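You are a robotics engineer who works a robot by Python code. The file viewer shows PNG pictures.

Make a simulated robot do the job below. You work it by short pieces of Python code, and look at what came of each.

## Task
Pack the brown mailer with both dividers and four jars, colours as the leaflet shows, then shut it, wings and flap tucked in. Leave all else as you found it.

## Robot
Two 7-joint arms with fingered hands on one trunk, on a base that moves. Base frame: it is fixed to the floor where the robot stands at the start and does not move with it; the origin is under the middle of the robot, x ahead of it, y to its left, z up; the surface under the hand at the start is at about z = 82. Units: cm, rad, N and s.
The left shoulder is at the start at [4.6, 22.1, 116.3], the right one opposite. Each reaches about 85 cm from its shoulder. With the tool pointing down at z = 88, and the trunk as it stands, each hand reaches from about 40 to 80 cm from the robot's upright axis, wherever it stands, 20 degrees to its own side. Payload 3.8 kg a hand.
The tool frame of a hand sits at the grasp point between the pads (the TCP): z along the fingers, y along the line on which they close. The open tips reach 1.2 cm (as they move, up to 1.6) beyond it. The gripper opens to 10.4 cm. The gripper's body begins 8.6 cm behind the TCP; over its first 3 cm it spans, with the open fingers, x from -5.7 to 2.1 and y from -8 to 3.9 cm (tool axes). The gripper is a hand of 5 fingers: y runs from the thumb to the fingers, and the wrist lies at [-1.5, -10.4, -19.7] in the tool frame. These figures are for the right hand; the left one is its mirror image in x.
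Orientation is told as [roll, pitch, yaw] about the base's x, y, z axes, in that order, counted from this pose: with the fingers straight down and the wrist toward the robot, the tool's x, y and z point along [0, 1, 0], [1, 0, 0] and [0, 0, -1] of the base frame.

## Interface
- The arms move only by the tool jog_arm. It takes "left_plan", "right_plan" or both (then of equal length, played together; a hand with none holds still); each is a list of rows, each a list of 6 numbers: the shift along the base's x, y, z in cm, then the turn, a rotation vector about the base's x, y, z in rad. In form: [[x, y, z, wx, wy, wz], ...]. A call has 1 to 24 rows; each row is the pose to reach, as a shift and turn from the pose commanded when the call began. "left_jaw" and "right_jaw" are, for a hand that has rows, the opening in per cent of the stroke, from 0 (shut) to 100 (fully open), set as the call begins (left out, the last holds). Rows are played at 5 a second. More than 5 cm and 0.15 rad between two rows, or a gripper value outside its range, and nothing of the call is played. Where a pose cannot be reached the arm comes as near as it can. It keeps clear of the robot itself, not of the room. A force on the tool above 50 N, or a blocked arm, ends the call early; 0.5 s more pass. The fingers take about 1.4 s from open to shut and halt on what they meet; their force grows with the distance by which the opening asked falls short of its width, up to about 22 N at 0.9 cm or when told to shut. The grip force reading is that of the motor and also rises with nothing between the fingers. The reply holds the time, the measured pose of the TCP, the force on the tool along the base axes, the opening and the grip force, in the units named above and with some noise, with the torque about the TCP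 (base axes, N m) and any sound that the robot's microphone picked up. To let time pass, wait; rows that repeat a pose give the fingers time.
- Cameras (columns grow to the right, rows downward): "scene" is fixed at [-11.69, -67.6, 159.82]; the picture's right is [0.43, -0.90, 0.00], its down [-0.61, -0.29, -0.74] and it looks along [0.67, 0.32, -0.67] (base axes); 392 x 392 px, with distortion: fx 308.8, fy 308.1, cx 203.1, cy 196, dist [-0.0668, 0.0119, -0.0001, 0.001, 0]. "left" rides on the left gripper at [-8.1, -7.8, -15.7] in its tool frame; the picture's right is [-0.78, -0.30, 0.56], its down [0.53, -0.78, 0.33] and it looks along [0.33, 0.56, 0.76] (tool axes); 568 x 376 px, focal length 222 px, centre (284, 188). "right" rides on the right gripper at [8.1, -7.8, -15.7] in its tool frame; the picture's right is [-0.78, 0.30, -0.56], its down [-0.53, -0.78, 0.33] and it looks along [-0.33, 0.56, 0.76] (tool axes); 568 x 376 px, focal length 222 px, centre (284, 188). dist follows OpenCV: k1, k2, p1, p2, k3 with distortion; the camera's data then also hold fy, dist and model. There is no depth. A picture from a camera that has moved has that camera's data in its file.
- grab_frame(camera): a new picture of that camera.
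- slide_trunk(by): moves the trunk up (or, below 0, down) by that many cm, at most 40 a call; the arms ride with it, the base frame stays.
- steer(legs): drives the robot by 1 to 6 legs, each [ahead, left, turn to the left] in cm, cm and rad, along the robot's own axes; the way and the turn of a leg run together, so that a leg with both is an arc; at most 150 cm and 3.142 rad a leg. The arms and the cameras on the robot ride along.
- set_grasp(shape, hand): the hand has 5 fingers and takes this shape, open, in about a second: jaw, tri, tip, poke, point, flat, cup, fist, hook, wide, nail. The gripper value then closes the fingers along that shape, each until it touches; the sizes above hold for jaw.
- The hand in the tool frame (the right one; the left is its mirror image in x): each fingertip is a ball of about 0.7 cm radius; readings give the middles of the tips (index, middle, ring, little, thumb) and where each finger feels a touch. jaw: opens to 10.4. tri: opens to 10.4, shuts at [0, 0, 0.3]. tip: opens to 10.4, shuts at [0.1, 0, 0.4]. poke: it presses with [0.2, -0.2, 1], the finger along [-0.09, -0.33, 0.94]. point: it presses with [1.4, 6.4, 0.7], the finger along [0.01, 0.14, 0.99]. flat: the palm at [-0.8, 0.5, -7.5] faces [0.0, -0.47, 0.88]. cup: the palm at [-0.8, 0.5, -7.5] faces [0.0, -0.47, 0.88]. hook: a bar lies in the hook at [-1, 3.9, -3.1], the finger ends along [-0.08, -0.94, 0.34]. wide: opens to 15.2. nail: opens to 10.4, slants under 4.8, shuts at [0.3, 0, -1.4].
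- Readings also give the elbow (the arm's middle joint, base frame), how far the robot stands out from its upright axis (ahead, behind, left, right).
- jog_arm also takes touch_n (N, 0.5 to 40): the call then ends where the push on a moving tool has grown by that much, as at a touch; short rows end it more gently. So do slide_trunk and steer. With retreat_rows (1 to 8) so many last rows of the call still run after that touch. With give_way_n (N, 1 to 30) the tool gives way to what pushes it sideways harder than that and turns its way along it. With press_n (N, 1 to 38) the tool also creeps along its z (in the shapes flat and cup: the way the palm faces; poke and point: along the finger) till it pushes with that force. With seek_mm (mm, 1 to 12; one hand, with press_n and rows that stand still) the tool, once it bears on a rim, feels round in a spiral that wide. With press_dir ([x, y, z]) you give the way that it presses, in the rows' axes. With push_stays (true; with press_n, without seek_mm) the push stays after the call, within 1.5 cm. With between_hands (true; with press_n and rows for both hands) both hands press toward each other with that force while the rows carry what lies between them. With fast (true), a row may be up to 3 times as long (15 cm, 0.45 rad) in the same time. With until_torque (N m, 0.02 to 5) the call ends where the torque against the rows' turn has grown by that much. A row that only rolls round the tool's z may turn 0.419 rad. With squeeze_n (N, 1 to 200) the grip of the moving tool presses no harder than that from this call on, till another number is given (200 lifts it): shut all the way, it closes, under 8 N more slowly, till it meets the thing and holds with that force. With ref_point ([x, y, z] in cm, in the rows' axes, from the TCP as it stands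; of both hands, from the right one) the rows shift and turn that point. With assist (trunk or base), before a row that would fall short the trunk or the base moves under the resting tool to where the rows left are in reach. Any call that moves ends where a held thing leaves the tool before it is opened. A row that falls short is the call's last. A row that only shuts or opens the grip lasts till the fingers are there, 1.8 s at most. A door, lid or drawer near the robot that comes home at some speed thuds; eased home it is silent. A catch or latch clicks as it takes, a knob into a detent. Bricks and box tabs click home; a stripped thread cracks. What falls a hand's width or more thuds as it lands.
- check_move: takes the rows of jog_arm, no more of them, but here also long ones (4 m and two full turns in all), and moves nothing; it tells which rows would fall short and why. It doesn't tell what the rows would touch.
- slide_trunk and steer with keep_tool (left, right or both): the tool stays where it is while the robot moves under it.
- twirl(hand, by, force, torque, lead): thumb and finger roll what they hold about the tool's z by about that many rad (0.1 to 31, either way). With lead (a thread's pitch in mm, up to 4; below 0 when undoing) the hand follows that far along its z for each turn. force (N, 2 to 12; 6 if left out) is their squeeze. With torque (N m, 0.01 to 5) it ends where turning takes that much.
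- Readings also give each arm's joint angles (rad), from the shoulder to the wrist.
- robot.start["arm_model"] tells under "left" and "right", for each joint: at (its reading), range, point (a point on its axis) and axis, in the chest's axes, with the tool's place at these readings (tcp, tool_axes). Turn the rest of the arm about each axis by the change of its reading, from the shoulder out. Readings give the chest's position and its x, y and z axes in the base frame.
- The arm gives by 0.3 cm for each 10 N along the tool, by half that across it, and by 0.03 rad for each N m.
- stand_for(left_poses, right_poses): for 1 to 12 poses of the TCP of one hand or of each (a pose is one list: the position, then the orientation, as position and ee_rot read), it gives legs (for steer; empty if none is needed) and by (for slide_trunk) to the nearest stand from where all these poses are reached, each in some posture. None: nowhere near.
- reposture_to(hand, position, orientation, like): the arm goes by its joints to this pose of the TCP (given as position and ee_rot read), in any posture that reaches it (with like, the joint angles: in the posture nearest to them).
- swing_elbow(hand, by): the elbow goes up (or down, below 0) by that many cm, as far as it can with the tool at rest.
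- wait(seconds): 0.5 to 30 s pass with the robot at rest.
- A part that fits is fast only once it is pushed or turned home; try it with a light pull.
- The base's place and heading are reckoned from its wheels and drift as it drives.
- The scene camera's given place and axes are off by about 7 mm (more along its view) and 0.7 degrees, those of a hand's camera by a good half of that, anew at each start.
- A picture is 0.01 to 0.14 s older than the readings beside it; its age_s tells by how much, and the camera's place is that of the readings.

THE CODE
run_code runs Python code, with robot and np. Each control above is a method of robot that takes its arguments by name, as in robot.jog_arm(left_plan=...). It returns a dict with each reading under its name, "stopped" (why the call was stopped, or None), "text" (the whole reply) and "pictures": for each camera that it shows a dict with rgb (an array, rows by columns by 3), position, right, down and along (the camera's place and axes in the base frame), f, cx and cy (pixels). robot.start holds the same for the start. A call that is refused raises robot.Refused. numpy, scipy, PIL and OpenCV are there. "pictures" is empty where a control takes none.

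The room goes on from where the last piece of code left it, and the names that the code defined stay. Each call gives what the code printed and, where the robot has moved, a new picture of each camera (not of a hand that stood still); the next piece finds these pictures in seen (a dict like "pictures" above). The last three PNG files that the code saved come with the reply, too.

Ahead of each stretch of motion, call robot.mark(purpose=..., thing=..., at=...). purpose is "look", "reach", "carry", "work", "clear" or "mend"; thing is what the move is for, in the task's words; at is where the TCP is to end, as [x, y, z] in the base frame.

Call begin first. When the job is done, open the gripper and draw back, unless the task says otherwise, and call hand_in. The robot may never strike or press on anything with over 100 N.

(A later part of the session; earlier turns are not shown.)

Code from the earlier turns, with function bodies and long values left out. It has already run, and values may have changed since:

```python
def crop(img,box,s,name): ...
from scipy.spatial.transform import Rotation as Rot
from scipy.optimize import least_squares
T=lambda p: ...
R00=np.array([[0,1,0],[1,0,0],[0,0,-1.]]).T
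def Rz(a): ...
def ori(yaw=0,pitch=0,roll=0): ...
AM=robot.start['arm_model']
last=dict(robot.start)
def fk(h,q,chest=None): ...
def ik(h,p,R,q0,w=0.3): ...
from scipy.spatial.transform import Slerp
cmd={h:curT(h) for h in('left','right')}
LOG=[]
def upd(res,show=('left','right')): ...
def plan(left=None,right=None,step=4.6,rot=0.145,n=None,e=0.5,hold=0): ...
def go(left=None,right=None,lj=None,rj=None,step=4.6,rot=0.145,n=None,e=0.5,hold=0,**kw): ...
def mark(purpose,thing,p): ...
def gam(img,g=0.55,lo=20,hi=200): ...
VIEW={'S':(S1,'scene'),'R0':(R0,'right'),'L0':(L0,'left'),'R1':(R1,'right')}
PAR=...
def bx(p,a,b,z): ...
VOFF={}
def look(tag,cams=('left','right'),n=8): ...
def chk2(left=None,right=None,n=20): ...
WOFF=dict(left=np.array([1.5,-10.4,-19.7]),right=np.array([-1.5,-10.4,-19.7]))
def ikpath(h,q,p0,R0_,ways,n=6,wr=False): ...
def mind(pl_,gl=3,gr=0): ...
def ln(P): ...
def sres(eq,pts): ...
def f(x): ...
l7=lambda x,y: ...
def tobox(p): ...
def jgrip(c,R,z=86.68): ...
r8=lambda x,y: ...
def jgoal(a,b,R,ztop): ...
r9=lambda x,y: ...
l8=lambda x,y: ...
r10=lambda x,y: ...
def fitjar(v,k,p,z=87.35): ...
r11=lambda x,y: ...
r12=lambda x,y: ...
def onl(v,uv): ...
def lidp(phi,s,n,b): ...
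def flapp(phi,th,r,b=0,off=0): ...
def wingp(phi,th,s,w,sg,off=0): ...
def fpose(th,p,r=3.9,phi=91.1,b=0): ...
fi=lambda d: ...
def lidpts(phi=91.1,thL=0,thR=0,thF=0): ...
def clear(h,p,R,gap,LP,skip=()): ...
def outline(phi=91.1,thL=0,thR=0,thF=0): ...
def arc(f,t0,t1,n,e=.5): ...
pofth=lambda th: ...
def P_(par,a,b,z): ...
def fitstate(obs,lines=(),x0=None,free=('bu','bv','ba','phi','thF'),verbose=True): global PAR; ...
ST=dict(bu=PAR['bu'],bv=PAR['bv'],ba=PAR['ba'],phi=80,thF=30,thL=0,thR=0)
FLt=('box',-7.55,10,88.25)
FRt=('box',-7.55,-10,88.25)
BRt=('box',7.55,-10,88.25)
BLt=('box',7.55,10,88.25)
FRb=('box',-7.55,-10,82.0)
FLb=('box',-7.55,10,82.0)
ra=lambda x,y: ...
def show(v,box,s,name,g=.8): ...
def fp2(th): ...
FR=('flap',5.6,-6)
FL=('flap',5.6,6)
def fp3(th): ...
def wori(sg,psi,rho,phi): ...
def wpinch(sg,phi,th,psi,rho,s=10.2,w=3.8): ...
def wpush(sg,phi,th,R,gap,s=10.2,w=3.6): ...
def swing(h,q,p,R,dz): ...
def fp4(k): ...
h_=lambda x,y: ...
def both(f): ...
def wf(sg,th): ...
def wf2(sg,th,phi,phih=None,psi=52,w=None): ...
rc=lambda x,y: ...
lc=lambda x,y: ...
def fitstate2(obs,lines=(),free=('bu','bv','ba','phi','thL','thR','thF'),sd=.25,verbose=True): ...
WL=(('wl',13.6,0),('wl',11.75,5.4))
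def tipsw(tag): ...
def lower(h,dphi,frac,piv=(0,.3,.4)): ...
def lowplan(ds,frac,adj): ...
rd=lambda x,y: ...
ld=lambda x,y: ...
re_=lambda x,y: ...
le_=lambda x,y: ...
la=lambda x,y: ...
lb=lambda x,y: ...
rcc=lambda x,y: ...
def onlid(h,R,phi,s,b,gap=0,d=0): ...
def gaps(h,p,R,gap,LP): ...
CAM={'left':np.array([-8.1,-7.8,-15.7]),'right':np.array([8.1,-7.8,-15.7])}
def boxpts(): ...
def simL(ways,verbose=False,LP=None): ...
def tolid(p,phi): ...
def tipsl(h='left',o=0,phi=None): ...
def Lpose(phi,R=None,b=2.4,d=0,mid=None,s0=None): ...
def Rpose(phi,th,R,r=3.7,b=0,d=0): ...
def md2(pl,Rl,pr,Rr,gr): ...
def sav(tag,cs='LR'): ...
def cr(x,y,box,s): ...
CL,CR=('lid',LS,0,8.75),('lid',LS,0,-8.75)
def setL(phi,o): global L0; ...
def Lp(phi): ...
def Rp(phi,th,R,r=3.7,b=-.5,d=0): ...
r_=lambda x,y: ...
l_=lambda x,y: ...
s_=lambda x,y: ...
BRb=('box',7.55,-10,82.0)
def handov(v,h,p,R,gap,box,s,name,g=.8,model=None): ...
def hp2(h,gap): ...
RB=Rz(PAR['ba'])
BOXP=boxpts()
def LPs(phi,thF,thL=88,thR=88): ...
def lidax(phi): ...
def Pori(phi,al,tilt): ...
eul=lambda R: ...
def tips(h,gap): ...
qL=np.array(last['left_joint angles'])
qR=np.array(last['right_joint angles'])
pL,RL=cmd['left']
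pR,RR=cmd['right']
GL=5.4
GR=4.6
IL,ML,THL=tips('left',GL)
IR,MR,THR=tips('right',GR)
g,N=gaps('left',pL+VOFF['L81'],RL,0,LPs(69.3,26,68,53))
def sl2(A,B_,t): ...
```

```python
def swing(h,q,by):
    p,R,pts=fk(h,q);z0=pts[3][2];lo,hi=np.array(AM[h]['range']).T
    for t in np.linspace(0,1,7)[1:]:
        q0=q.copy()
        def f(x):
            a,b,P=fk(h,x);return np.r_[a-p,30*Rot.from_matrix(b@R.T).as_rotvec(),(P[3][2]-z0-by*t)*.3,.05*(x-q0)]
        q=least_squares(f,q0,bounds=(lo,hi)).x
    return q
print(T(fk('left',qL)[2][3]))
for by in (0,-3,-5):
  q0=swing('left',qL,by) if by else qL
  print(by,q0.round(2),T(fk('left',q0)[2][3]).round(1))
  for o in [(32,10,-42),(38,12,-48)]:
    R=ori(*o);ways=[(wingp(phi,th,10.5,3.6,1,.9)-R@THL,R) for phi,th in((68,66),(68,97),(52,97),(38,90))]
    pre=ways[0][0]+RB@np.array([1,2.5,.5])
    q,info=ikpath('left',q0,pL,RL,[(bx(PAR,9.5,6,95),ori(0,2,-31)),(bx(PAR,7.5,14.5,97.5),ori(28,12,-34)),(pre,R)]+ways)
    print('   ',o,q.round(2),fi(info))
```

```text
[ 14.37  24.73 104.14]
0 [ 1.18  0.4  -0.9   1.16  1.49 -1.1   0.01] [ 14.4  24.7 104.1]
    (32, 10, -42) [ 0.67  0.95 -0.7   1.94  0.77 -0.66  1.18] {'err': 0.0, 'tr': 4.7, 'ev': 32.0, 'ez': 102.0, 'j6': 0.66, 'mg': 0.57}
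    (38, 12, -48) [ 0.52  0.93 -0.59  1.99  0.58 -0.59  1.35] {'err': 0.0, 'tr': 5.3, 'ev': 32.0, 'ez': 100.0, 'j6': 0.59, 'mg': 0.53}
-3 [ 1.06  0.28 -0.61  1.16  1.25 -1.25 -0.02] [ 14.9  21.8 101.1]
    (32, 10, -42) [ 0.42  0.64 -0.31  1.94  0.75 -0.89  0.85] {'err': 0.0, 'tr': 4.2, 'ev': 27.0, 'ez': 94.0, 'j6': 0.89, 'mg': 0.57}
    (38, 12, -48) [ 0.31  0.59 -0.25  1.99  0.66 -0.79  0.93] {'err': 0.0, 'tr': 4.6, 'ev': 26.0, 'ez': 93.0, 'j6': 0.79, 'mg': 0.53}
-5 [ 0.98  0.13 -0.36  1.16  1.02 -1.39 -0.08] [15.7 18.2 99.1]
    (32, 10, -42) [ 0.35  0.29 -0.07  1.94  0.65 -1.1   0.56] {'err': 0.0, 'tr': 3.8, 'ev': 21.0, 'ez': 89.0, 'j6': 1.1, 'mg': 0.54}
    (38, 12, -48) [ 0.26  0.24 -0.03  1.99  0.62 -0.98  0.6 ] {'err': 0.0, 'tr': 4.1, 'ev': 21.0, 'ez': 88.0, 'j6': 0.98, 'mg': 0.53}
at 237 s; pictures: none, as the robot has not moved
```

```python
RP=Pori(66,35,40);print(eul(RP))
pP=wingp(66,53,10.5,3.6,-1,.9)-RP@THR;print(tobox(pP))
waysR=[(bx(PAR,-6.2,1,95.6),RR),(bx(PAR,-8.3,-5,95.5),ori(8,42,4)),(bx(PAR,-6.5,-14,97),ori(22,32,18))]
waysL=[(bx(PAR,9.3,2.5,93.5),ori(-10,0,-31)),(bx(PAR,10,8,95.5),ori(2,0,-32)),(bx(PAR,7.5,15,97.5),ori(26,8,-37))]
PL=plan(left=waysL,right=waysR);n=len(PL['left'][0]);print(n,mind(PL,0,5.4))
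q={'left':swing('left',qL,-3),'right':qR}
for i in range(n):
    for h,g in(('left',0),('right',5.4)):
        p,R=PL[h][0][i],PL[h][1][i];q[h],err=ik(h,p,R,q[h])
        print(h[0],tobox(p).round(1),[clear(h,p,R,g,LPs(f,t,68,53)) for f,t in((69,35),(62,52),(80,50))],q[h].round(2),round(err,1),T(fk(h,q[h])[2][3]).round(0))
qq,info=ikpath('right',q['right'],*waysR[-1],[(pP-RP[:,2]*3+RB@np.array([-2,-2,0]),sl2(waysR[-1][1],RP,.7)),(pP,RP)]);print(qq,fi(info))
```

```text
[ 36. -19.  44.]
[  3.33 -10.01  98.27]
8 [ 6.8  9.7 14.6 19.1 22.4 24.9 26.5 27.2]
l [ 8.8  1.8 93.1] [(0.4, 'thumb', 'lid'), (1.5, 'thumb', 'lid'), (-1.0, 'thumb', 'lid')] [ 1.13  0.24 -0.61  1.04  1.25 -1.25 -0.04] 0.0 [ 16.  21. 103.]
r [-4.9  1.8 96.8] [(1.3, 'fing', 'flap'), (-0.8, 'fing', 'flap'), (3.4, 'fing', 'flap')] [ 0.71 -0.01 -1.2   1.78 -0.94 -1.75  1.19] 0.0 [ 27. -25.  92.]
l [ 9.5  3.8 94.1] [(1.2, 'thumb', 'lid'), (2.3, 'thumb', 'lid'), (-0.5, 'thumb', 'lid')] [ 1.15  0.26 -0.6   1.03  1.24 -1.25  0.  ] 0.0 [ 16.  22. 103.]
r [-6.4  0.7 95.6] [(3.2, 'fing', 'flap'), (-0.6, 'fing', 'flap'), (4.1, 'ttip', 'box')] [ 0.67  0.03 -1.23  1.84 -0.96 -1.76  1.21] 0.0 [ 26. -26.  92.]
l [ 9.9  6.9 95.1] [(1.8, 'thumb', 'wl'), (2.9, 'thumb', 'wl'), (-0.1, 'thumb', 'wl')] [ 1.14  0.32 -0.58  1.07  1.21 -1.24  0.09] 0.0 [ 15.  23. 103.]
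r [-7.8 -2.8 95.5] [(4.1, 'fing', 'flap'), (0.5, 'fing', 'flap'), (4.5, 'ttip', 'box')] [ 0.61  0.17 -1.22  2.05 -0.9  -1.75  1.18] 0.0 [ 27. -31.  91.]
l [10.1  9.3 95.9] [(2.8, 'thumb', 'wl'), (3.9, 'thumb', 'wl'), (1.6, 'thumb', 'wl')] [ 1.1   0.37 -0.55  1.15  1.17 -1.19  0.19] 0.0 [ 14.  24. 103.]
r [-8.4 -6.3 95.5] [(4.3, 'fing', 'flap'), (0.7, 'fing', 'flap'), (5.0, 'ttip', 'box')] [ 0.55  0.34 -1.17  2.26 -0.79 -1.68  1.19] 0.0 [ 27. -36.  91.]
l [ 9.7 11.5 96.6] [(4.0, 'thumb', 'wl'), (4.8, 'thumb', 'wl'), (3.0, 'ttip', 'wl')] [ 1.04  0.43 -0.52  1.26  1.12 -1.14  0.3 ] 0.0 [ 12.  25. 102.]
r [-8.4 -9.1 95.8] [(4.1, 'fing', 'flap'), (0.6, 'fing', 'flap'), (5.3, 'ttip', 'box')] [ 0.5   0.53 -1.07  2.42 -0.62 -1.56  1.22] 0.0 [ 27. -41.  92.]
l [ 9.  13.3 97.1] [(4.8, 'ttip', 'wl'), (5.4, 'ttip', 'lid'), (3.9, 'ttip', 'lid')] [ 0.97  0.49 -0.48  1.37  1.07 -1.09  0.42] 0.0 [ 10.  26. 101.]
r [ -8.  -11.5  96.2] [(3.0, 'fing', 'wr'), (1.6, 'fing', 'flap'), (4.7, 'fing', 'wr')] [ 0.46  0.68 -0.95  2.49 -0.43 -1.41  1.26] 0.9 [ 28. -46.  94.]
l [ 8.2 14.4 97.4] [(5.3, 'ttip', 'wl'), (5.8, 'ttip', 'lid'), (4.4, 'thumb', 'wl')] [ 0.9   0.53 -0.45  1.47  1.01 -1.05  0.52] 0.0 [  8.  27. 100.]
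r [ -7.3 -13.1  96.6] [(2.5, 'fing', 'wr'), (1.9, 'tip', 'wr'), (4.0, 'fing', 'wr')] [ 0.44  0.8  -0.83  2.49 -0.24 -1.24  1.28] 2.2 [ 28. -49.  96.]
l [ 7.5 15.  97.5] [(5.4, 'thumb', 'wl'), (6.0, 'thumb', 'wl'), (4.5, 'thumb', 'wl')] [ 0.85  0.56 -0.42  1.54  0.96 -1.03  0.6 ] 0.0 [ 7. 27. 99.]
r [ -6.5 -14.   97. ] [(2.2, 'tip', 'wr'), (1.9, 'tip', 'wr'), (3.5, 'fing', 'wr')] [ 0.41  0.9  -0.72  2.49 -0.08 -1.1   1.28] 2.3 [ 28. -51.  98.]
[ 0.82  0.91 -0.71  1.89  1.4  -0.69  0.35] {'err': 1.08, 'tr': 4.6, 'ev': -49.0, 'ez': 100.0, 'j6': 0.65, 'mg': 0.02}
at 237 s; pictures: none, as the robot has not moved
```

```python
waysR=[(bx(PAR,-7.3,1.6,94.8),ori(4,49,0)),(bx(PAR,-9.2,-5,94.5),ori(2,53,0)),(bx(PAR,-6,-15,96),ori(4,48,8))]
PL=plan(left=waysL,right=waysR);n=len(PL['left'][0]);print(n,mind(PL,0,5.4))
q={'left':swing('left',qL,-3),'right':qR}
for i in range(n):
    for h,g in(('right',5.4),):
        p,R=PL[h][0][i],PL[h][1][i];q[h],err=ik(h,p,R,q[h])
        print(h[0],tobox(p).round(1),[clear(h,p,R,g,LPs(f,t,68,53)) for f,t in((69,35),(62,52),(80,50))],q[h].round(2),round(err,1),T(fk(h,q[h])[2][3]).round(0),(p+R@WOFF[h]).round(0))
for mid in [(0,-17,98),(2,-18,98),(4,-17,98)]:
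    qq,info=ikpath('right',q['right'],*waysR[-1],[(bx(PAR,*mid),sl2(waysR[-1][1],RP,.45)),(pP-RP[:,2]*3+RB@np.array([1,-1.5,0]),RP),(pP,RP)]);print(qq,fi(info))
```

```text
8 [ 6.7  9.8 13.2 18.3 22.2 25.  27.  28.3]
r [-5.   2.1 97. ] [(1.3, 'fing', 'flap'), (-0.8, 'fing', 'flap'), (3.6, 'fing', 'flap')] [ 0.72 -0.02 -1.21  1.77 -0.95 -1.75  1.2 ] 0.0 [ 27. -25.  93.] [ 22.   6. 103.]
r [-6.9  1.8 95.1] [(3.4, 'ttip', 'box'), (0.3, 'fing', 'flap'), (3.4, 'ttip', 'box')] [ 0.68 -0.   -1.26  1.77 -1.   -1.77  1.24] 0.0 [ 26. -25.  92.] [ 20.   6. 100.]
r [-8.   0.2 94.6] [(3.8, 'ttip', 'box'), (1.6, 'fing', 'flap'), (3.8, 'ttip', 'box')] [ 0.65  0.04 -1.3   1.83 -1.05 -1.8   1.25] 0.0 [ 26. -27.  91.] [19.  4. 99.]
r [-9.1 -4.  94.5] [(3.9, 'ttip', 'box'), (2.7, 'fing', 'flap'), (3.9, 'ttip', 'box')] [ 0.62  0.16 -1.34  1.96 -1.11 -1.84  1.25] 0.0 [ 26. -30.  91.] [18.  0. 98.]
r [-9.2 -7.6 94.6] [(4.1, 'ttip', 'box'), (2.7, 'fing', 'flap'), (4.1, 'ttip', 'box')] [ 0.58  0.3  -1.33  2.12 -1.09 -1.82  1.27] 0.0 [ 27. -35.  91.] [18. -4. 99.]
r [ -8.4 -10.7  95. ] [(4.0, 'ttip', 'box'), (2.2, 'fing', 'flap'), (4.0, 'ttip', 'box')] [ 0.56  0.45 -1.29  2.26 -1.01 -1.76  1.3 ] 0.0 [ 28. -39.  92.] [ 20.  -8. 100.]
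r [ -7.1 -13.2  95.6] [(3.0, 'tip', 'wr'), (2.2, 'tip', 'wr'), (4.9, 'ttip', 'box')] [ 0.54  0.58 -1.23  2.36 -0.93 -1.7   1.35] 0.0 [ 28. -43.  93.] [ 21. -11. 100.]
r [ -6. -15.  96.] [(2.6, 'tip', 'wr'), (2.4, 'tip', 'wr'), (4.3, 'fing', 'wr')] [ 0.53  0.68 -1.17  2.41 -0.85 -1.65  1.39] 0.0 [ 29. -45.  94.] [ 23. -14. 101.]
[ 0.97  1.   -0.91  1.89  1.47 -0.57  0.38] {'err': 0.19, 'tr': 8.1, 'ev': -47.0, 'ez': 96.0, 'j6': 0.51, 'mg': 0.02}
[ 0.99  1.   -0.93  1.89  1.48 -0.57  0.38] {'err': 0.01, 'tr': 8.1, 'ev': -47.0, 'ez': 96.0, 'j6': 0.49, 'mg': 0.03}
[ 0.99  1.   -0.93  1.89  1.48 -0.56  0.38] {'err': 0.01, 'tr': 7.9, 'ev': -47.0, 'ez': 96.0, 'j6': 0.5, 'mg': 0.06}
at 237 s; pictures: none, as the robot has not moved
```

```python
waysR=[(bx(PAR,-6.6,1.7,94.7),ori(4,49,0)),(bx(PAR,-9.2,-5,94.4),ori(2,53,0)),(bx(PAR,-7.5,-13,95.4),ori(3,50,5))]
mark('mend','wings of the lid',waysL[-1][0])
upd(robot.swing_elbow(hand='left',by=-3),show=('left',))
r=go(left=waysL,right=waysR,n=9,squeeze_n=200)
look('82',['left','right','scene']);sav('82','LR')
crop(gam(VIEW['S82'][0]['rgb'],.8),np.array([70,120,190,250]),8,'/tmp/b.png');
```

```text
left p [55.23  9.41 92.34] eul [-30.9  -1.5 -12.1] F [ 0.55 -0.53  1.  ] tq [0.01, 0.07, -0.05] gap 0.0 grip 13.6 elb [ 15.  23. 102.] q [1.084, 0.314, -0.677, 1.164, 1.312, -1.211, -0.009]
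  | right_touch: [-, [-0.8, 6.38, -3.49], -, -, -]
  | stops so far: 1
left p [54.08 23.54 97.52] eul [-36.8  -8.   26. ] F [-0.32 -0.79  1.1 ] tq [-0.01, 0.01, -0.02] gap 0.0 grip 22.1 elb [  6.  28. 100.] q [0.883, 0.625, -0.508, 1.552, 1.005, -0.979, 0.639]
right p [42.2  -5.72 95.25] eul [  4.1 -49.3   3.6] F [-0.74 -1.08 -0.8 ] tq [0.01, 0.0, -0.04] gap 5.36 grip 0.0 elb [ 26. -41.  91.] q [0.429, 0.49, -1.155, 2.321, -1.03, -1.662, 1.251]
  | left joints allow a turn about the tool's z of: [1.571, -2.094]
  | right joints allow a turn about the tool's z of: [1.222, -0.698]
  | stops so far: 1
at 249 s; pictures: scene, right, left, L82.png, R82.png, b.png
```

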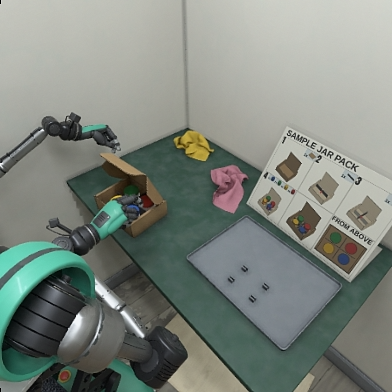

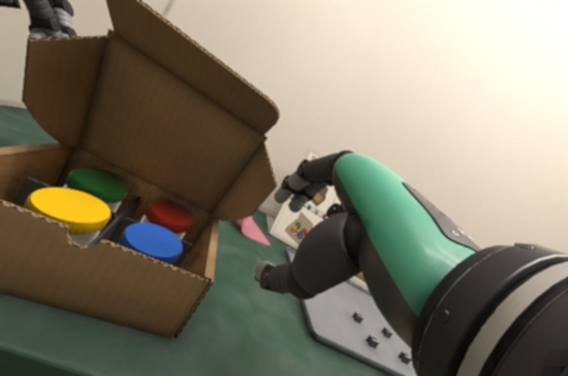

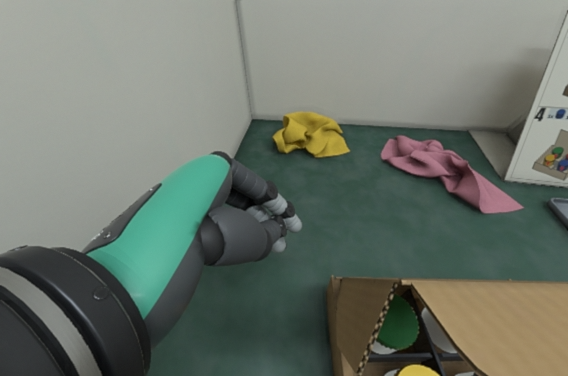

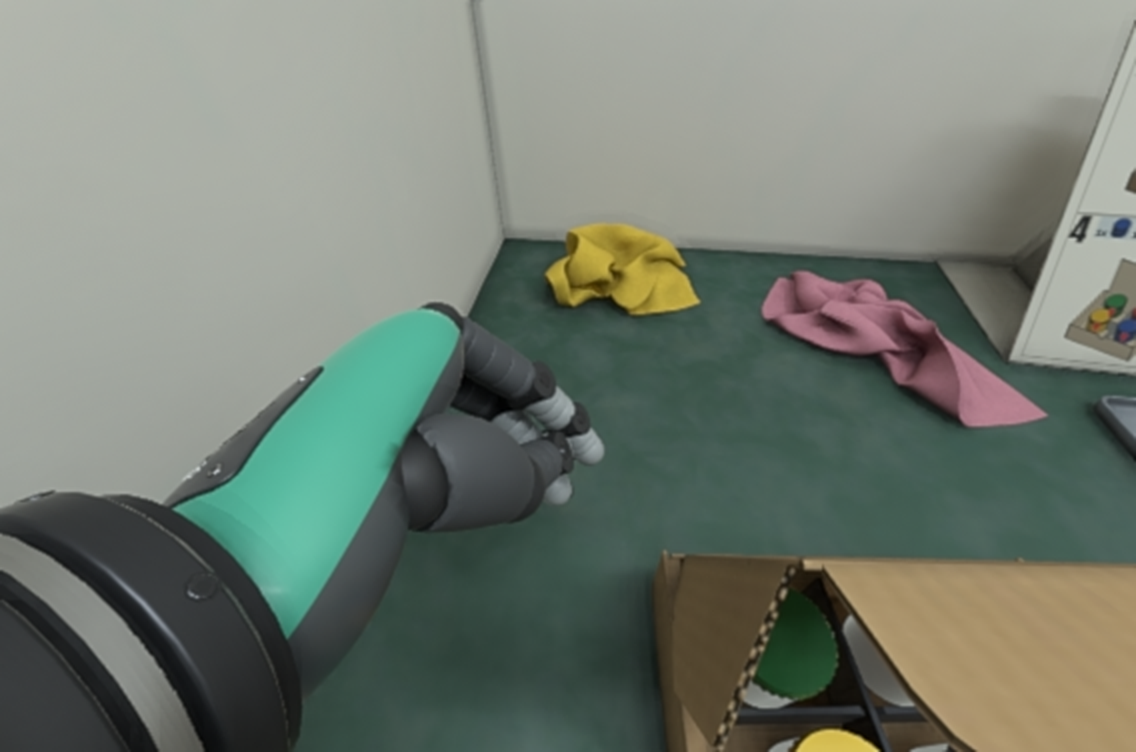

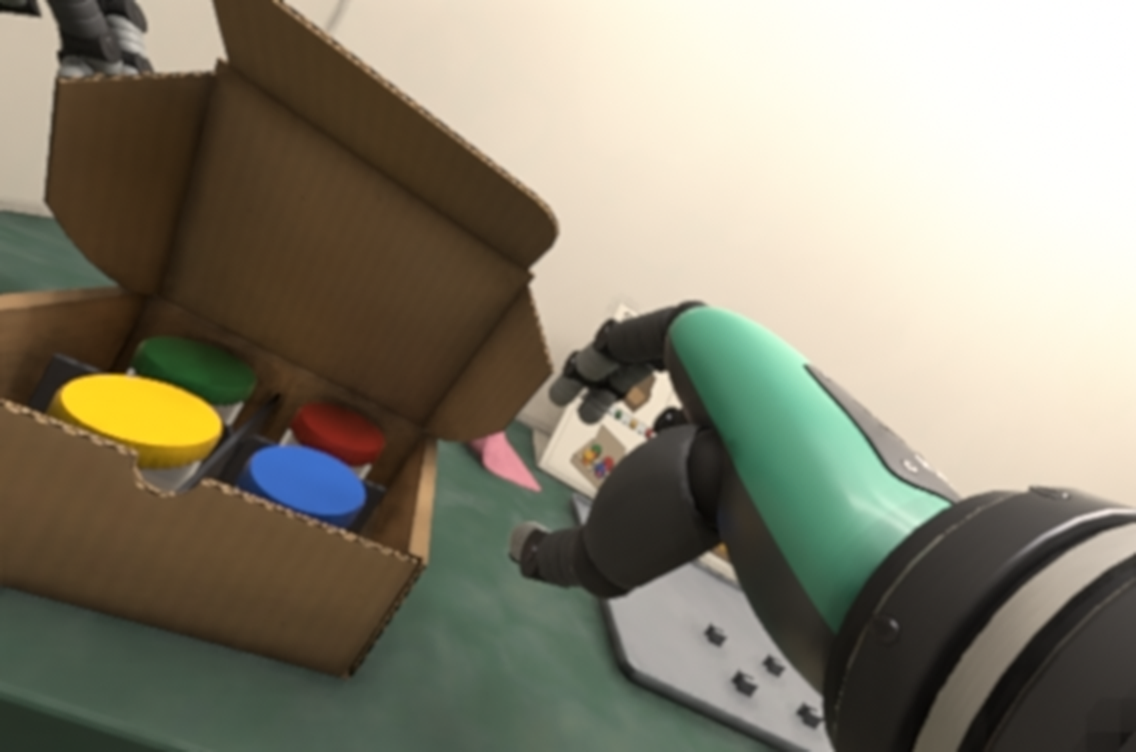

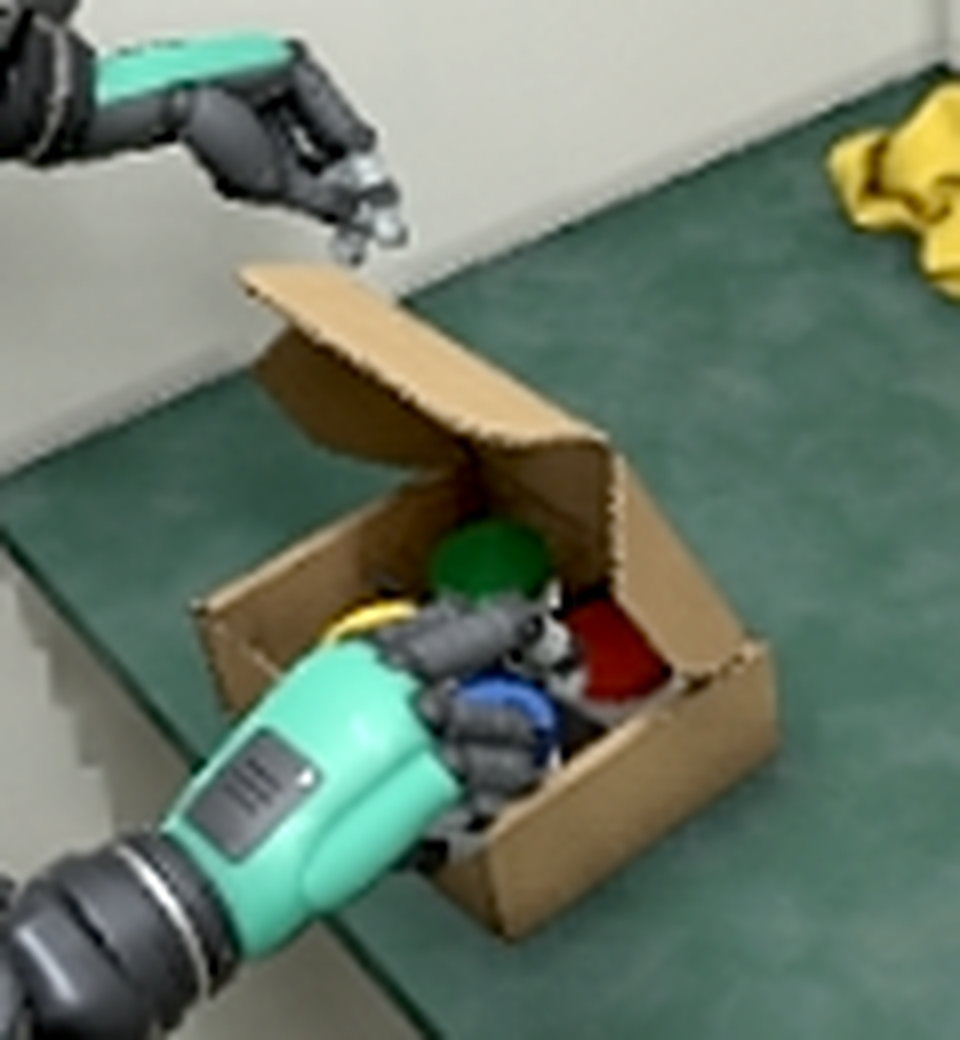

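```python
h2=lambda x,y:(x/2,y/2)
ST.update(phi=67,thF=50)
obs=[('R82',FRt,h2(426,562)),('R82',FRb,h2(350,677)),('R82',CL,h2(221,62)),('R82',CR,h2(533,274)),('R82',('wl',11.75,5.4),h2(60,80)),('R82',('wl',6.3,5.4),h2(46,203)),('R82',('wr',11.75,5.4),h2(552,370)),('R82',BRt,h2(438,440)),
('L82',BLt,h2(665,553)),('L82',BRt,h2(1020,560)),('L82',CL,h2(800,562)),
('S82',FRb,s_(505,935)),('S82',BRt,s_(765,645)),('S82',BRb,s_(778,745)),('S82',FLt,s_(200,612)),('S82',CR,s_(612,440)),('S82',('wr',11.75,5.4),s_(618,595)),('S82',('wr',6.3,5.4),s_(680,672))]
lines=[('R82',FLt,FRt,h2(*p)) for p in[(50,423),(300,519)]]+[('R82',FL,FR,h2(*p)) for p in[(330,35),(500,170)]]+[('R82',FLb,FRb,h2(*p)) for p in[(100,612),(250,652)]]+[('L82',*WL,h2(*p)) for p in[(780,598),(725,735)]]
fitstate2(obs,lines)
show('R82',np.array([0,0,300,350]),3,'/tmp/a.png',g=.7)
show('L82',np.array([300,250,568,376]),4,'/tmp/c.png')
```

```text
{'bu': 48.15, 'bv': 7.75, 'ba': 6.97, 'phi': 68.41, 'thF': 38.04, 'thL': 67.65, 'thR': 51.77} {'L82': array([0.03, 0.3 , 0.15]), 'R82': array([-0.07, -0.09,  0.  ]), 'S82': array([ 0.04, -0.16,  0.07])} [-0.6  2.1  0.8  0.7 -0.4 -1.7  0.2 -0.1 -0.2  0.9  0.2  0.2 -0.1  0.3  0.1 -3.4 -0.3  0.9  0.   0.5  2.3 -0.2  0.5  1.3  0.4 -0.5  0.2  0.1 -1.3
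 -0.3 -0.2 -0.2  0.6  0.4 -0.4 -0.3 -0.2  0.1 -0.9  1.3  0.8  0.6 -1.5 -0.2] sd [0.15 0.18 0.15 0.19 0.53 1.07 0.98]
at 249 s; pictures: a.png, c.png
```

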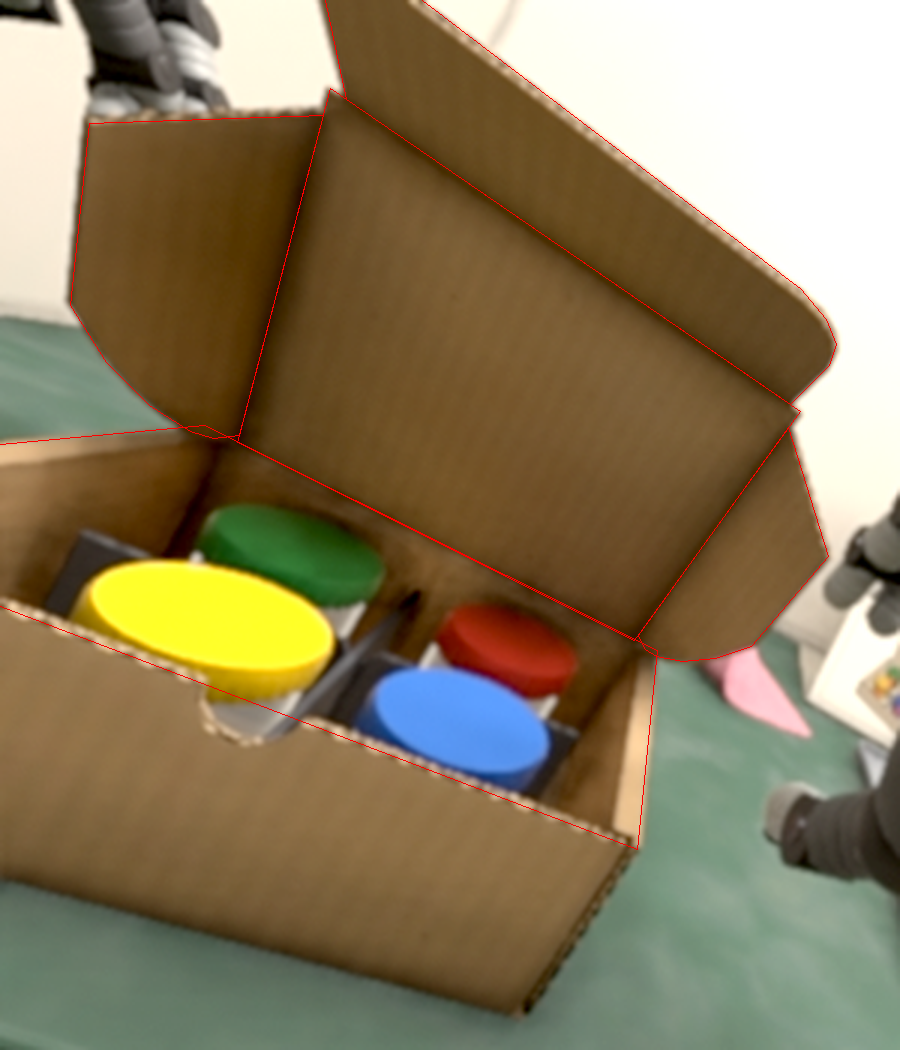

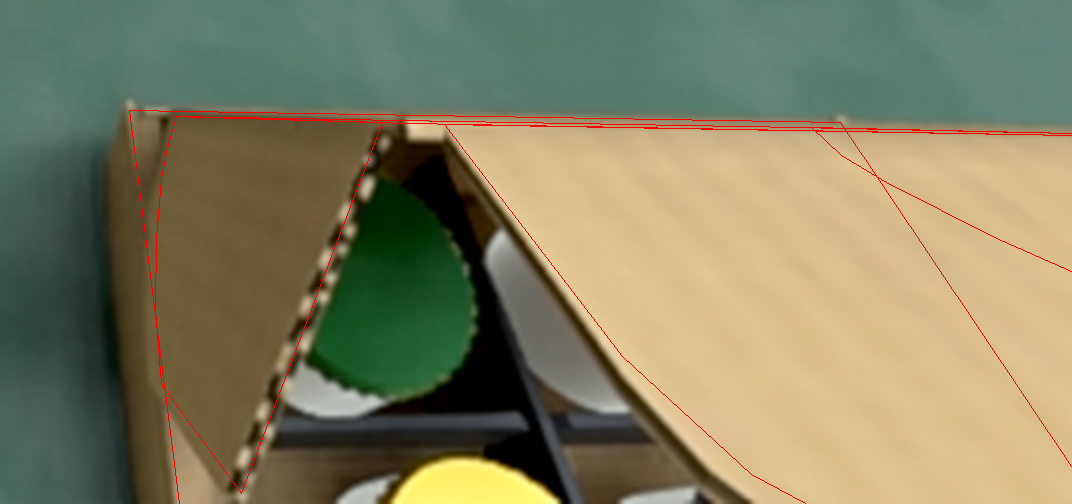

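```python
RB=Rz(PAR['ba']);BOXP=boxpts()
qL=np.array(last['left_joint angles']);qR=np.array(last['right_joint angles']);pL,RL=cmd['left'];pR,RR=cmd['right']
oL=np.array([.05,.22,-.05]);oR=np.array([-.07,-.1,-.1])
GR=4.6;IR,MR,THR=tips('right',GR)
RLW=ori(34,10,-43)
def Lw(phi,th,d=0,s=10.4,w=3.7,R=None):
    R=RLW if R is None else R
    return wingp(phi,th,s,w,1,.9+d)-R@THL-oL,R
def Rw(phi,th,d=0,al=35,s=10.4,w=3.7):
    R=Pori(phi,al,40);return wingp(phi,th,s,w,-1,.9+d)-R@THR-oR,R
preR=Rw(68.4,52,1.5);preL=Lw(68.4,67,1.5)
waysR=[(bx(PAR,-2,-17.5,97),sl2(RR,preR[1],.2)),(bx(PAR,3.5,-17.5,98.5),sl2(RR,preR[1],.55)),(preR[0]+RB@np.array([1,-2.2,1]),sl2(RR,preR[1],.92)),preR]
waysL=[(preL[0]+RB@np.array([1.5,1.5,0]),sl2(RL,RLW,.7)),preL]
PL=plan(left=waysL,right=waysR);n=len(PL['left'][0]);print(n,mind(PL,5.4,5.4))
def simPL(PL,LPf,gl,gr,skip=(),q=None,hs=('left','right')):
    for h in hs:
        if h not in PL: continue
        qq=np.array(last[h+'_joint angles']) if q is None else q[h];g=gl if h=='left' else gr;o=oL if h=='left' else oR
        for i,(p,R) in enumerate(zip(*PL[h])):
            qq,err=ik(h,p,R,qq)
            print(h[0],i,tobox(p+o).round(1),clear(h,p+o,R,g,LPf(i),skip=skip),qq.round(2),round(err,1),'e',T(fk(h,qq)[2][3]).round(0),'w',(p+R@WOFF[h]).round(0))
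LP0=LPs(68.4,38,67.7,51.8)
simPL(PL,lambda i:LP0,5.4,4.6)
print(chk2(left=waysL,right=waysR))
```

```text
12 [26.7 28.  28.7 28.6 28.4 28.2 27.8 26.9 25.4 23.7 22.  19.9]
l 0 [ 7.7 15.2 97.5] (4.0, 'ttip', 'wl') [ 0.88  0.63 -0.5   1.55  1.   -0.97  0.65] 0.0 e [  6.  28. 100.] w [ 37.  30. 111.]
l 1 [ 7.5 15.3 97.6] (4.0, 'ttip', 'wl') [ 0.86  0.63 -0.5   1.57  1.   -0.97  0.66] 0.0 e [  5.  28. 100.] w [ 37.  30. 111.]
l 2 [ 7.2 15.4 97.7] (4.0, 'ttip', 'wl') [ 0.85  0.64 -0.49  1.59  0.99 -0.96  0.68] 0.0 e [  5.  28. 100.] w [ 36.  30. 111.]
l 3 [ 6.9 15.4 97.8] (3.9, 'ttip', 'wl') [ 0.83  0.65 -0.48  1.62  0.98 -0.95  0.71] 0.0 e [  5.  28. 100.] w [ 36.  30. 110.]
l 4 [ 6.5 15.5 97.9] (3.8, 'ttip', 'wl') [ 0.81  0.66 -0.47  1.64  0.97 -0.94  0.73] 0.0 e [ 4. 28. 99.] w [ 35.  30. 110.]
l 5 [ 6.2 15.6 97.9] (3.7, 'ttip', 'wl') [ 0.78  0.67 -0.45  1.67  0.95 -0.93  0.76] 0.0 e [ 3. 28. 99.] w [ 34.  29. 110.]
l 6 [ 5.8 15.6 98. ] (3.6, 'ttip', 'wl') [ 0.76  0.68 -0.44  1.69  0.94 -0.92  0.79] 0.0 e [ 3. 29. 99.] w [ 34.  29. 110.]
l 7 [ 5.4 15.5 98. ] (3.4, 'ttip', 'wl') [ 0.74  0.69 -0.43  1.72  0.92 -0.91  0.81] 0.0 e [ 2. 29. 99.] w [ 33.  29. 110.]
l 8 [ 5.1 15.2 98. ] (2.9, 'ttip', 'wl') [ 0.72  0.69 -0.43  1.74  0.9  -0.91  0.84] 0.0 e [ 2. 28. 98.] w [ 33.  28. 110.]
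l 9 [ 4.7 14.8 98. ] (2.4, 'ttip', 'wl') [ 0.7   0.7  -0.42  1.77  0.88 -0.91  0.87] 0.0 e [ 2. 28. 98.] w [ 33.  28. 110.]
l 10 [ 4.5 14.4 98. ] (1.9, 'ttip', 'wl') [ 0.69  0.7  -0.42  1.79  0.86 -0.91  0.89] 0.0 e [ 1. 28. 98.] w [ 32.  27. 109.]
l 11 [ 4.3 14.1 98. ] (1.6, 'ttip', 'wl') [ 0.67  0.7  -0.41  1.81  0.85 -0.91  0.91] 0.0 e [ 1. 28. 98.] w [ 32.  27. 109.]
r 0 [ -6.  -14.6  95.8] (2.5, 'tip', 'wr') [ 0.42  0.61 -1.07  2.39 -0.91 -1.58  1.29] 0.0 e [ 26. -44.  92.] w [ 23. -13. 101.]
r 1 [ -4.1 -16.4  96.3] (2.7, 'tip', 'wr') [ 0.41  0.74 -0.96  2.46 -0.71 -1.48  1.33] 0.0 e [ 27. -48.  94.] w [ 26. -16. 103.]
r 2 [ -2.1 -17.6  96.9] (3.8, 'tip', 'wr') [ 0.42  0.87 -0.83  2.48 -0.49 -1.34  1.37] 0.0 e [ 28. -51.  97.] w [ 29. -19. 104.]
r 3 [ -0.2 -17.8  97.4] (4.7, 'tip', 'wr') [ 0.45  0.98 -0.74  2.46 -0.25 -1.19  1.39] 0.0 e [ 29. -53. 100.] w [ 32. -20. 106.]
r 4 [  1.6 -17.8  97.8] (5.3, 'ttip', 'wr') [ 0.5   1.07 -0.67  2.41 -0.01 -1.01  1.38] 0.0 e [ 29. -54. 102.] w [ 36. -22. 107.]
r 5 [  3.  -17.7  98.2] (5.4, 'ttip', 'wr') [ 0.56  1.14 -0.64  2.33  0.23 -0.83  1.31] 0.0 e [ 30. -55. 105.] w [ 39. -24. 108.]
r 6 [  3.8 -17.4  98.6] (5.5, 'ttip', 'wr') [ 0.65  1.18 -0.67  2.24  0.51 -0.68  1.17] 0.0 e [ 31. -55. 106.] w [ 43. -25. 109.]
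r 7 [  4.6 -16.5  99.1] (5.2, 'ttip', 'wr') [ 0.76  1.17 -0.72  2.14  0.83 -0.6   0.94] 0.0 e [ 32. -55. 107.] w [ 46. -25. 110.]
r 8 [  5.2 -15.4  99.5] (4.8, 'ttip', 'wr') [ 0.84  1.12 -0.75  2.03  1.13 -0.59  0.68] 0.0 e [ 33. -53. 107.] w [ 49. -25. 111.]
r 9 [  5.5 -14.1  99.6] (4.2, 'ttip', 'wr') [ 0.88  1.05 -0.75  1.93  1.36 -0.63  0.47] 0.0 e [ 34. -52. 106.] w [ 51. -24. 111.]
r 10 [  5.4 -12.8  99.5] (3.2, 'ttip', 'wr') [ 0.89  0.98 -0.75  1.86  1.49 -0.68  0.33] 0.0 e [ 34. -50. 105.] w [ 53. -23. 111.]
r 11 [  4.6 -11.3  98.7] (1.5, 'ttip', 'wr') [ 0.89  0.93 -0.76  1.82  1.55 -0.7   0.28] 0.0 e [ 35. -49. 104.] w [ 53. -22. 110.]
every row is in reach
at 251 s; pictures: scene
```

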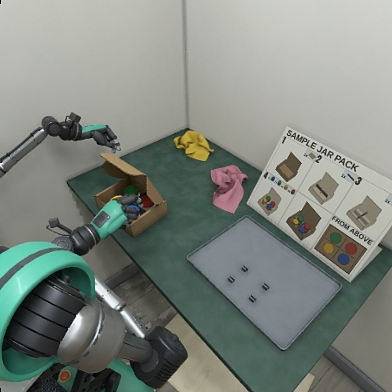

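```python
waysR=[(bx(PAR,-1.8,-16.5,97),sl2(RR,preR[1],.18)),(bx(PAR,3.8,-16.3,98.7),sl2(RR,preR[1],.55)),(preR[0]+RB@np.array([.8,-1.8,.8]),sl2(RR,preR[1],.92)),preR]
mark('reach','wings of the lid',preR[0])
r=go(left=waysL,right=waysR,lj=52,rj=44)
look('83',['left','right','scene'])
VOFF['L83']=oL.copy();VOFF['R83']=oR.copy()
show('R83',np.array([0,100,400,376]),2.8,'/tmp/a.png',g=.8)
show('L83',np.array([168,130,568,376]),2.8,'/tmp/b.png')
print(last['left_fingertips'],last['right_fingertips']);tipsw('83')
```

```text
left p [50.55 22.06 97.87] eul [-42.9 -10.   34. ] F [ 0.45 -0.03  0.1 ] tq [0.02, -0.02, 0.01] gap 5.41 grip 0.0 elb [ 1. 29. 98.] q [0.674, 0.7, -0.414, 1.819, 0.843, -0.909, 0.916]
right p [54.17 -2.75 98.51] eul [ 36.7 -17.4  44.3] F [ 0.92 -0.37  0.1 ] tq [-0.01, 0.02, -0.02] gap 4.53 grip 0.0 elb [ 35. -49. 105.] q [0.915, 0.942, -0.787, 1.822, 1.548, -0.693, 0.278]
  | left joints allow a turn about the tool's z of: [2.443, -2.967]
  | right joints allow a turn about the tool's z of: [2.967, -2.793]
  | stops so far: 1
[[-0.86, 3.37, 0.4], [0.9, 3.39, 0.43], [2.53, -0.65, -5.52], [3.55, -0.74, -6.18], [0.03, -3.5, 0.25]] [[0.93, 3.06, 0.32], [-0.88, 2.96, 0.37], [-2.49, -0.66, -5.4], [-3.61, -0.76, -6.08], [-0.05, -3.1, 0.34]]
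left [array([ 9.67, -1.35,  7.1 ]), array([ 8.69, -0.16,  7.95]), array([10.42,  3.73,  2.46])]
right [array([10.97, -2.46,  1.98]), array([ 9.56, -2.31,  3.11]), array([10.21,  3.72,  2.29])]
at 254 s; pictures: scene, right, left, a.png, b.png
```

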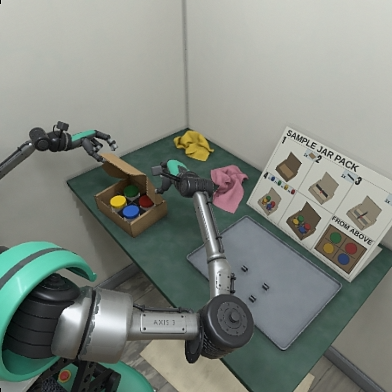

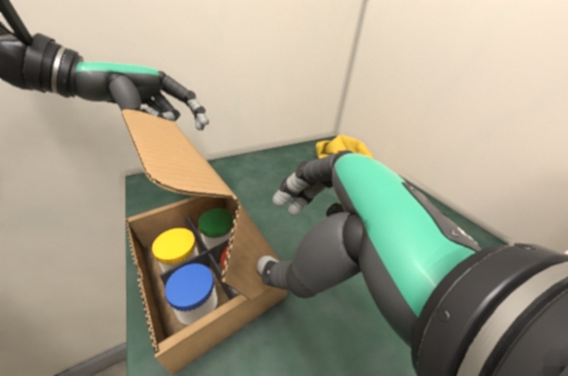

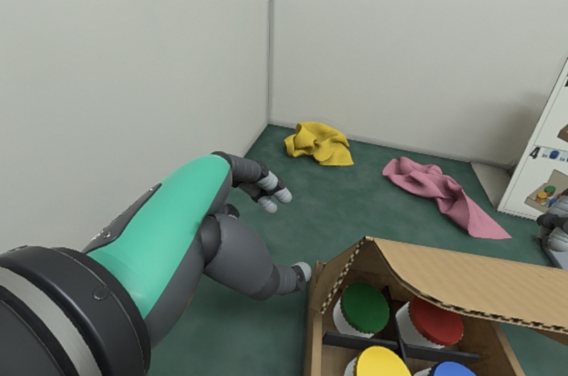

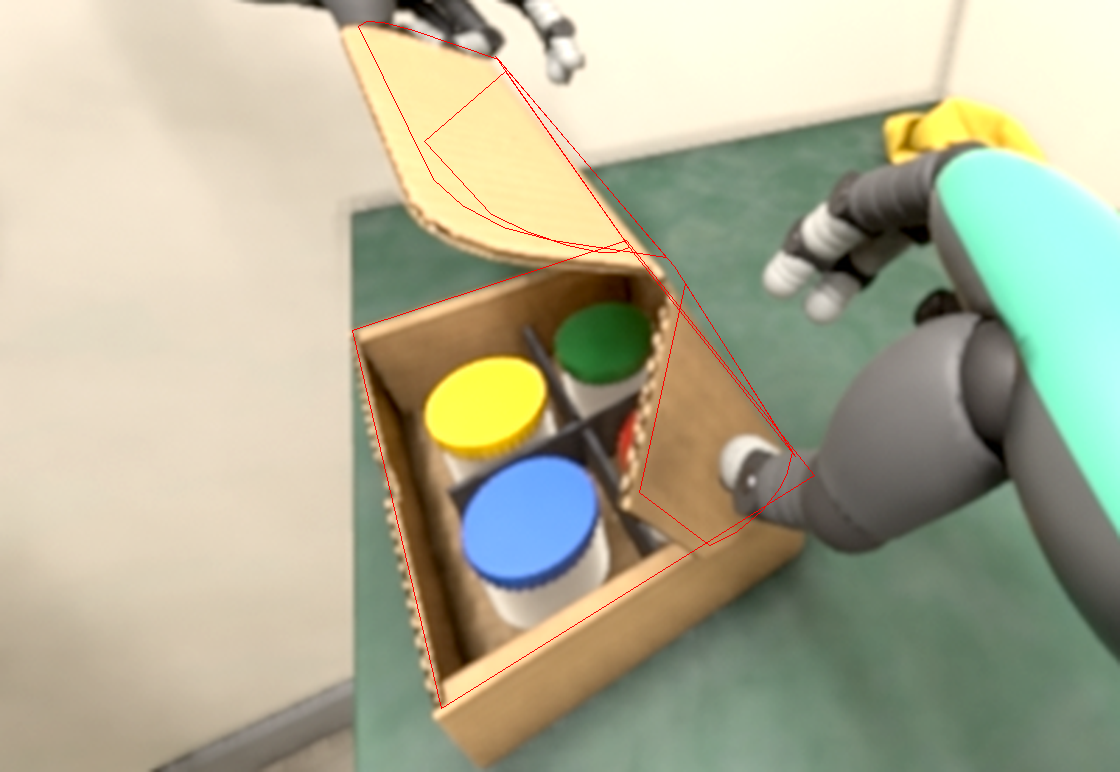

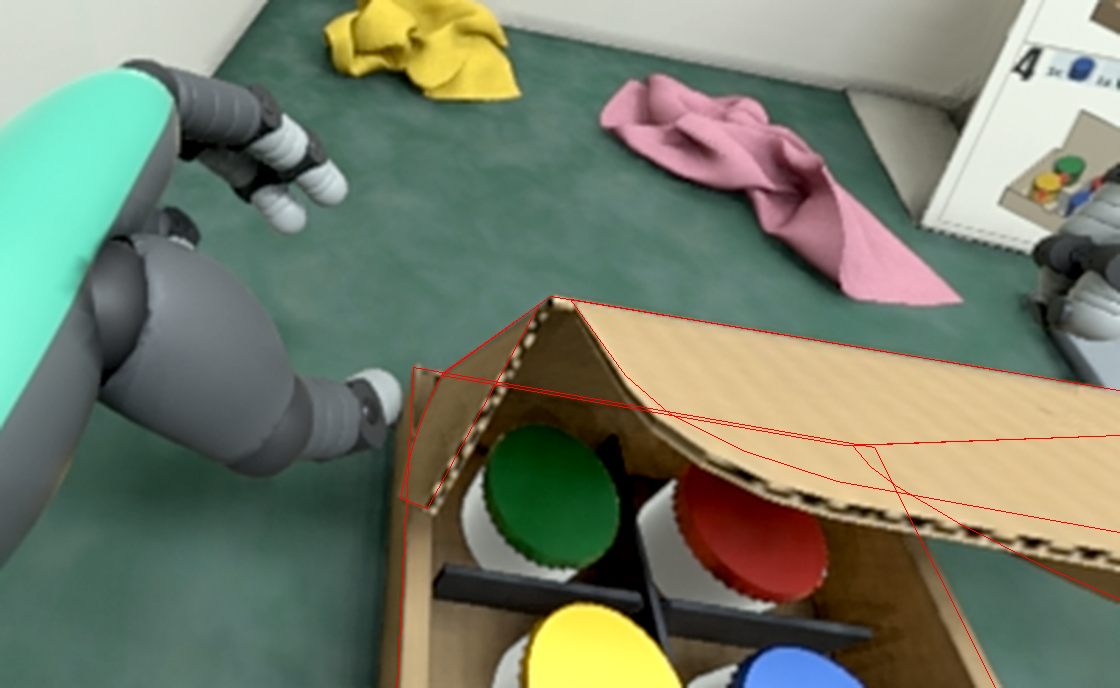

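```python
r_=lambda x,y:cr(x,y,(0,100),2.8);l_=lambda x,y:cr(x,y,(168,130),2.8)
obs=[('R83',FLt,r_(355,332)),('R83',FRt,r_(436,716)),('R83',FRb,r_(485,767)),('R83',CR,r_(662,277)),('R83',CL,r_(497,60)),('R83',('wr',11.75,5.4),r_(625,505)),('R83',('wr',6.3,5.4),r_(700,556)),
('L83',CL,l_(552,298)),('L83',BLt,l_(415,365)),('L83',('wl',11.75,5.4),l_(430,512))]
for FLEN in (5.6,5.9,6.2):
    FL_,FR_=('flap',FLEN,6),('flap',FLEN,-6)
    lines=[('R83',FL_,FR_,r_(*p)) for p in[(352,58),(380,138),(400,188)]]+[('L83',FL_,FR_,l_(*p)) for p in[(900,520),(1080,552)]]+[('L83',CL,CR,l_(*p)) for p in[(800,339),(1080,386)]]+[('L83',FLt,BLt,l_(398,660))]+[('R82',FL_,FR_,h2(*p)) for p in[(330,35),(500,170)]]
    o2=obs+[('R82',FRt,h2(426,562)),('R82',FRb,h2(350,677)),('R82',CL,h2(221,62)),('R82',CR,h2(533,274)),('R82',BRt,h2(438,440))]
    fitstate2(o2,lines)
```

```text
{'bu': 48.17, 'bv': 7.71, 'ba': 6.49, 'phi': 67.33, 'thF': 40.22, 'thL': 69.0, 'thR': 52.59} {'L83': array([ 0.04,  0.14, -0.28]), 'R82': array([-0.11, -0.12, -0.13]), 'R83': array([ 0.06, -0.02, -0.04])} [-1.3 -0.3 -0.3 -0.5 -1.2  0.7 -0.3  0.4 -2.8  0.4 -0.2  0.5  0.2 -0.1  0.  -0.3 -0.1 -1.2  0.1 -0.1 -0.2  0.9  1.  -0.4 -0.5 -2.3  0.9 -0.1  1.1
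 -3.8  0.7  2.   2.1  0.3 -0.4 -0.2 -0.6 -0.1 -3.3 -0.7] sd [0.15 0.15 0.13 0.21 0.54 0.63 0.49]
{'bu': 48.21, 'bv': 7.72, 'ba': 6.41, 'phi': 67.58, 'thF': 38.62, 'thL': 69.08, 'thR': 53.01} {'L83': array([ 0.1 ,  0.16, -0.22]), 'R82': array([-0.19, -0.13,  0.01]), 'R83': array([ 0.08, -0.02,  0.01])} [-0.8 -0.2  0.  -0.6 -0.9  0.6  0.7  0.3 -1.9  0.5 -0.   0.1  0.1 -0.3 -0.1 -0.5 -0.  -0.8  0.2 -0.4 -1.1  1.2  0.4 -0.4 -0.  -0.2  0.2  0.7  0.7
 -3.3 -0.3  0.7  0.5  0.2 -0.6 -0.1 -0.6 -0.  -0.9  1.4] sd [0.16 0.15 0.12 0.18 0.55 0.61 0.46]
{'bu': 48.25, 'bv': 7.71, 'ba': 6.39, 'phi': 67.94, 'thF': 37.32, 'thL': 69.07, 'thR': 53.97} {'L83': array([ 0.18,  0.17, -0.14]), 'R82': array([-0.27, -0.16,  0.16]), 'R83': array([ 0.07, -0.01,  0.06])} [-0.3  0.1  0.7 -0.4 -0.4  0.7  2.3  0.2 -0.8  0.6  0.3 -0.6 -0.  -0.6 -0.2 -0.7 -0.  -0.2  0.3 -0.6 -2.   1.7 -0.3 -0.2  0.5  1.7 -0.6  1.4  0.2
 -2.8 -0.9 -0.  -0.3  0.1 -0.6 -0.  -0.5 -0.   1.5  3.5] sd [0.17 0.16 0.12 0.18 0.57 0.66 0.48]
at 254 s; pictures: none, as the robot has not moved
```

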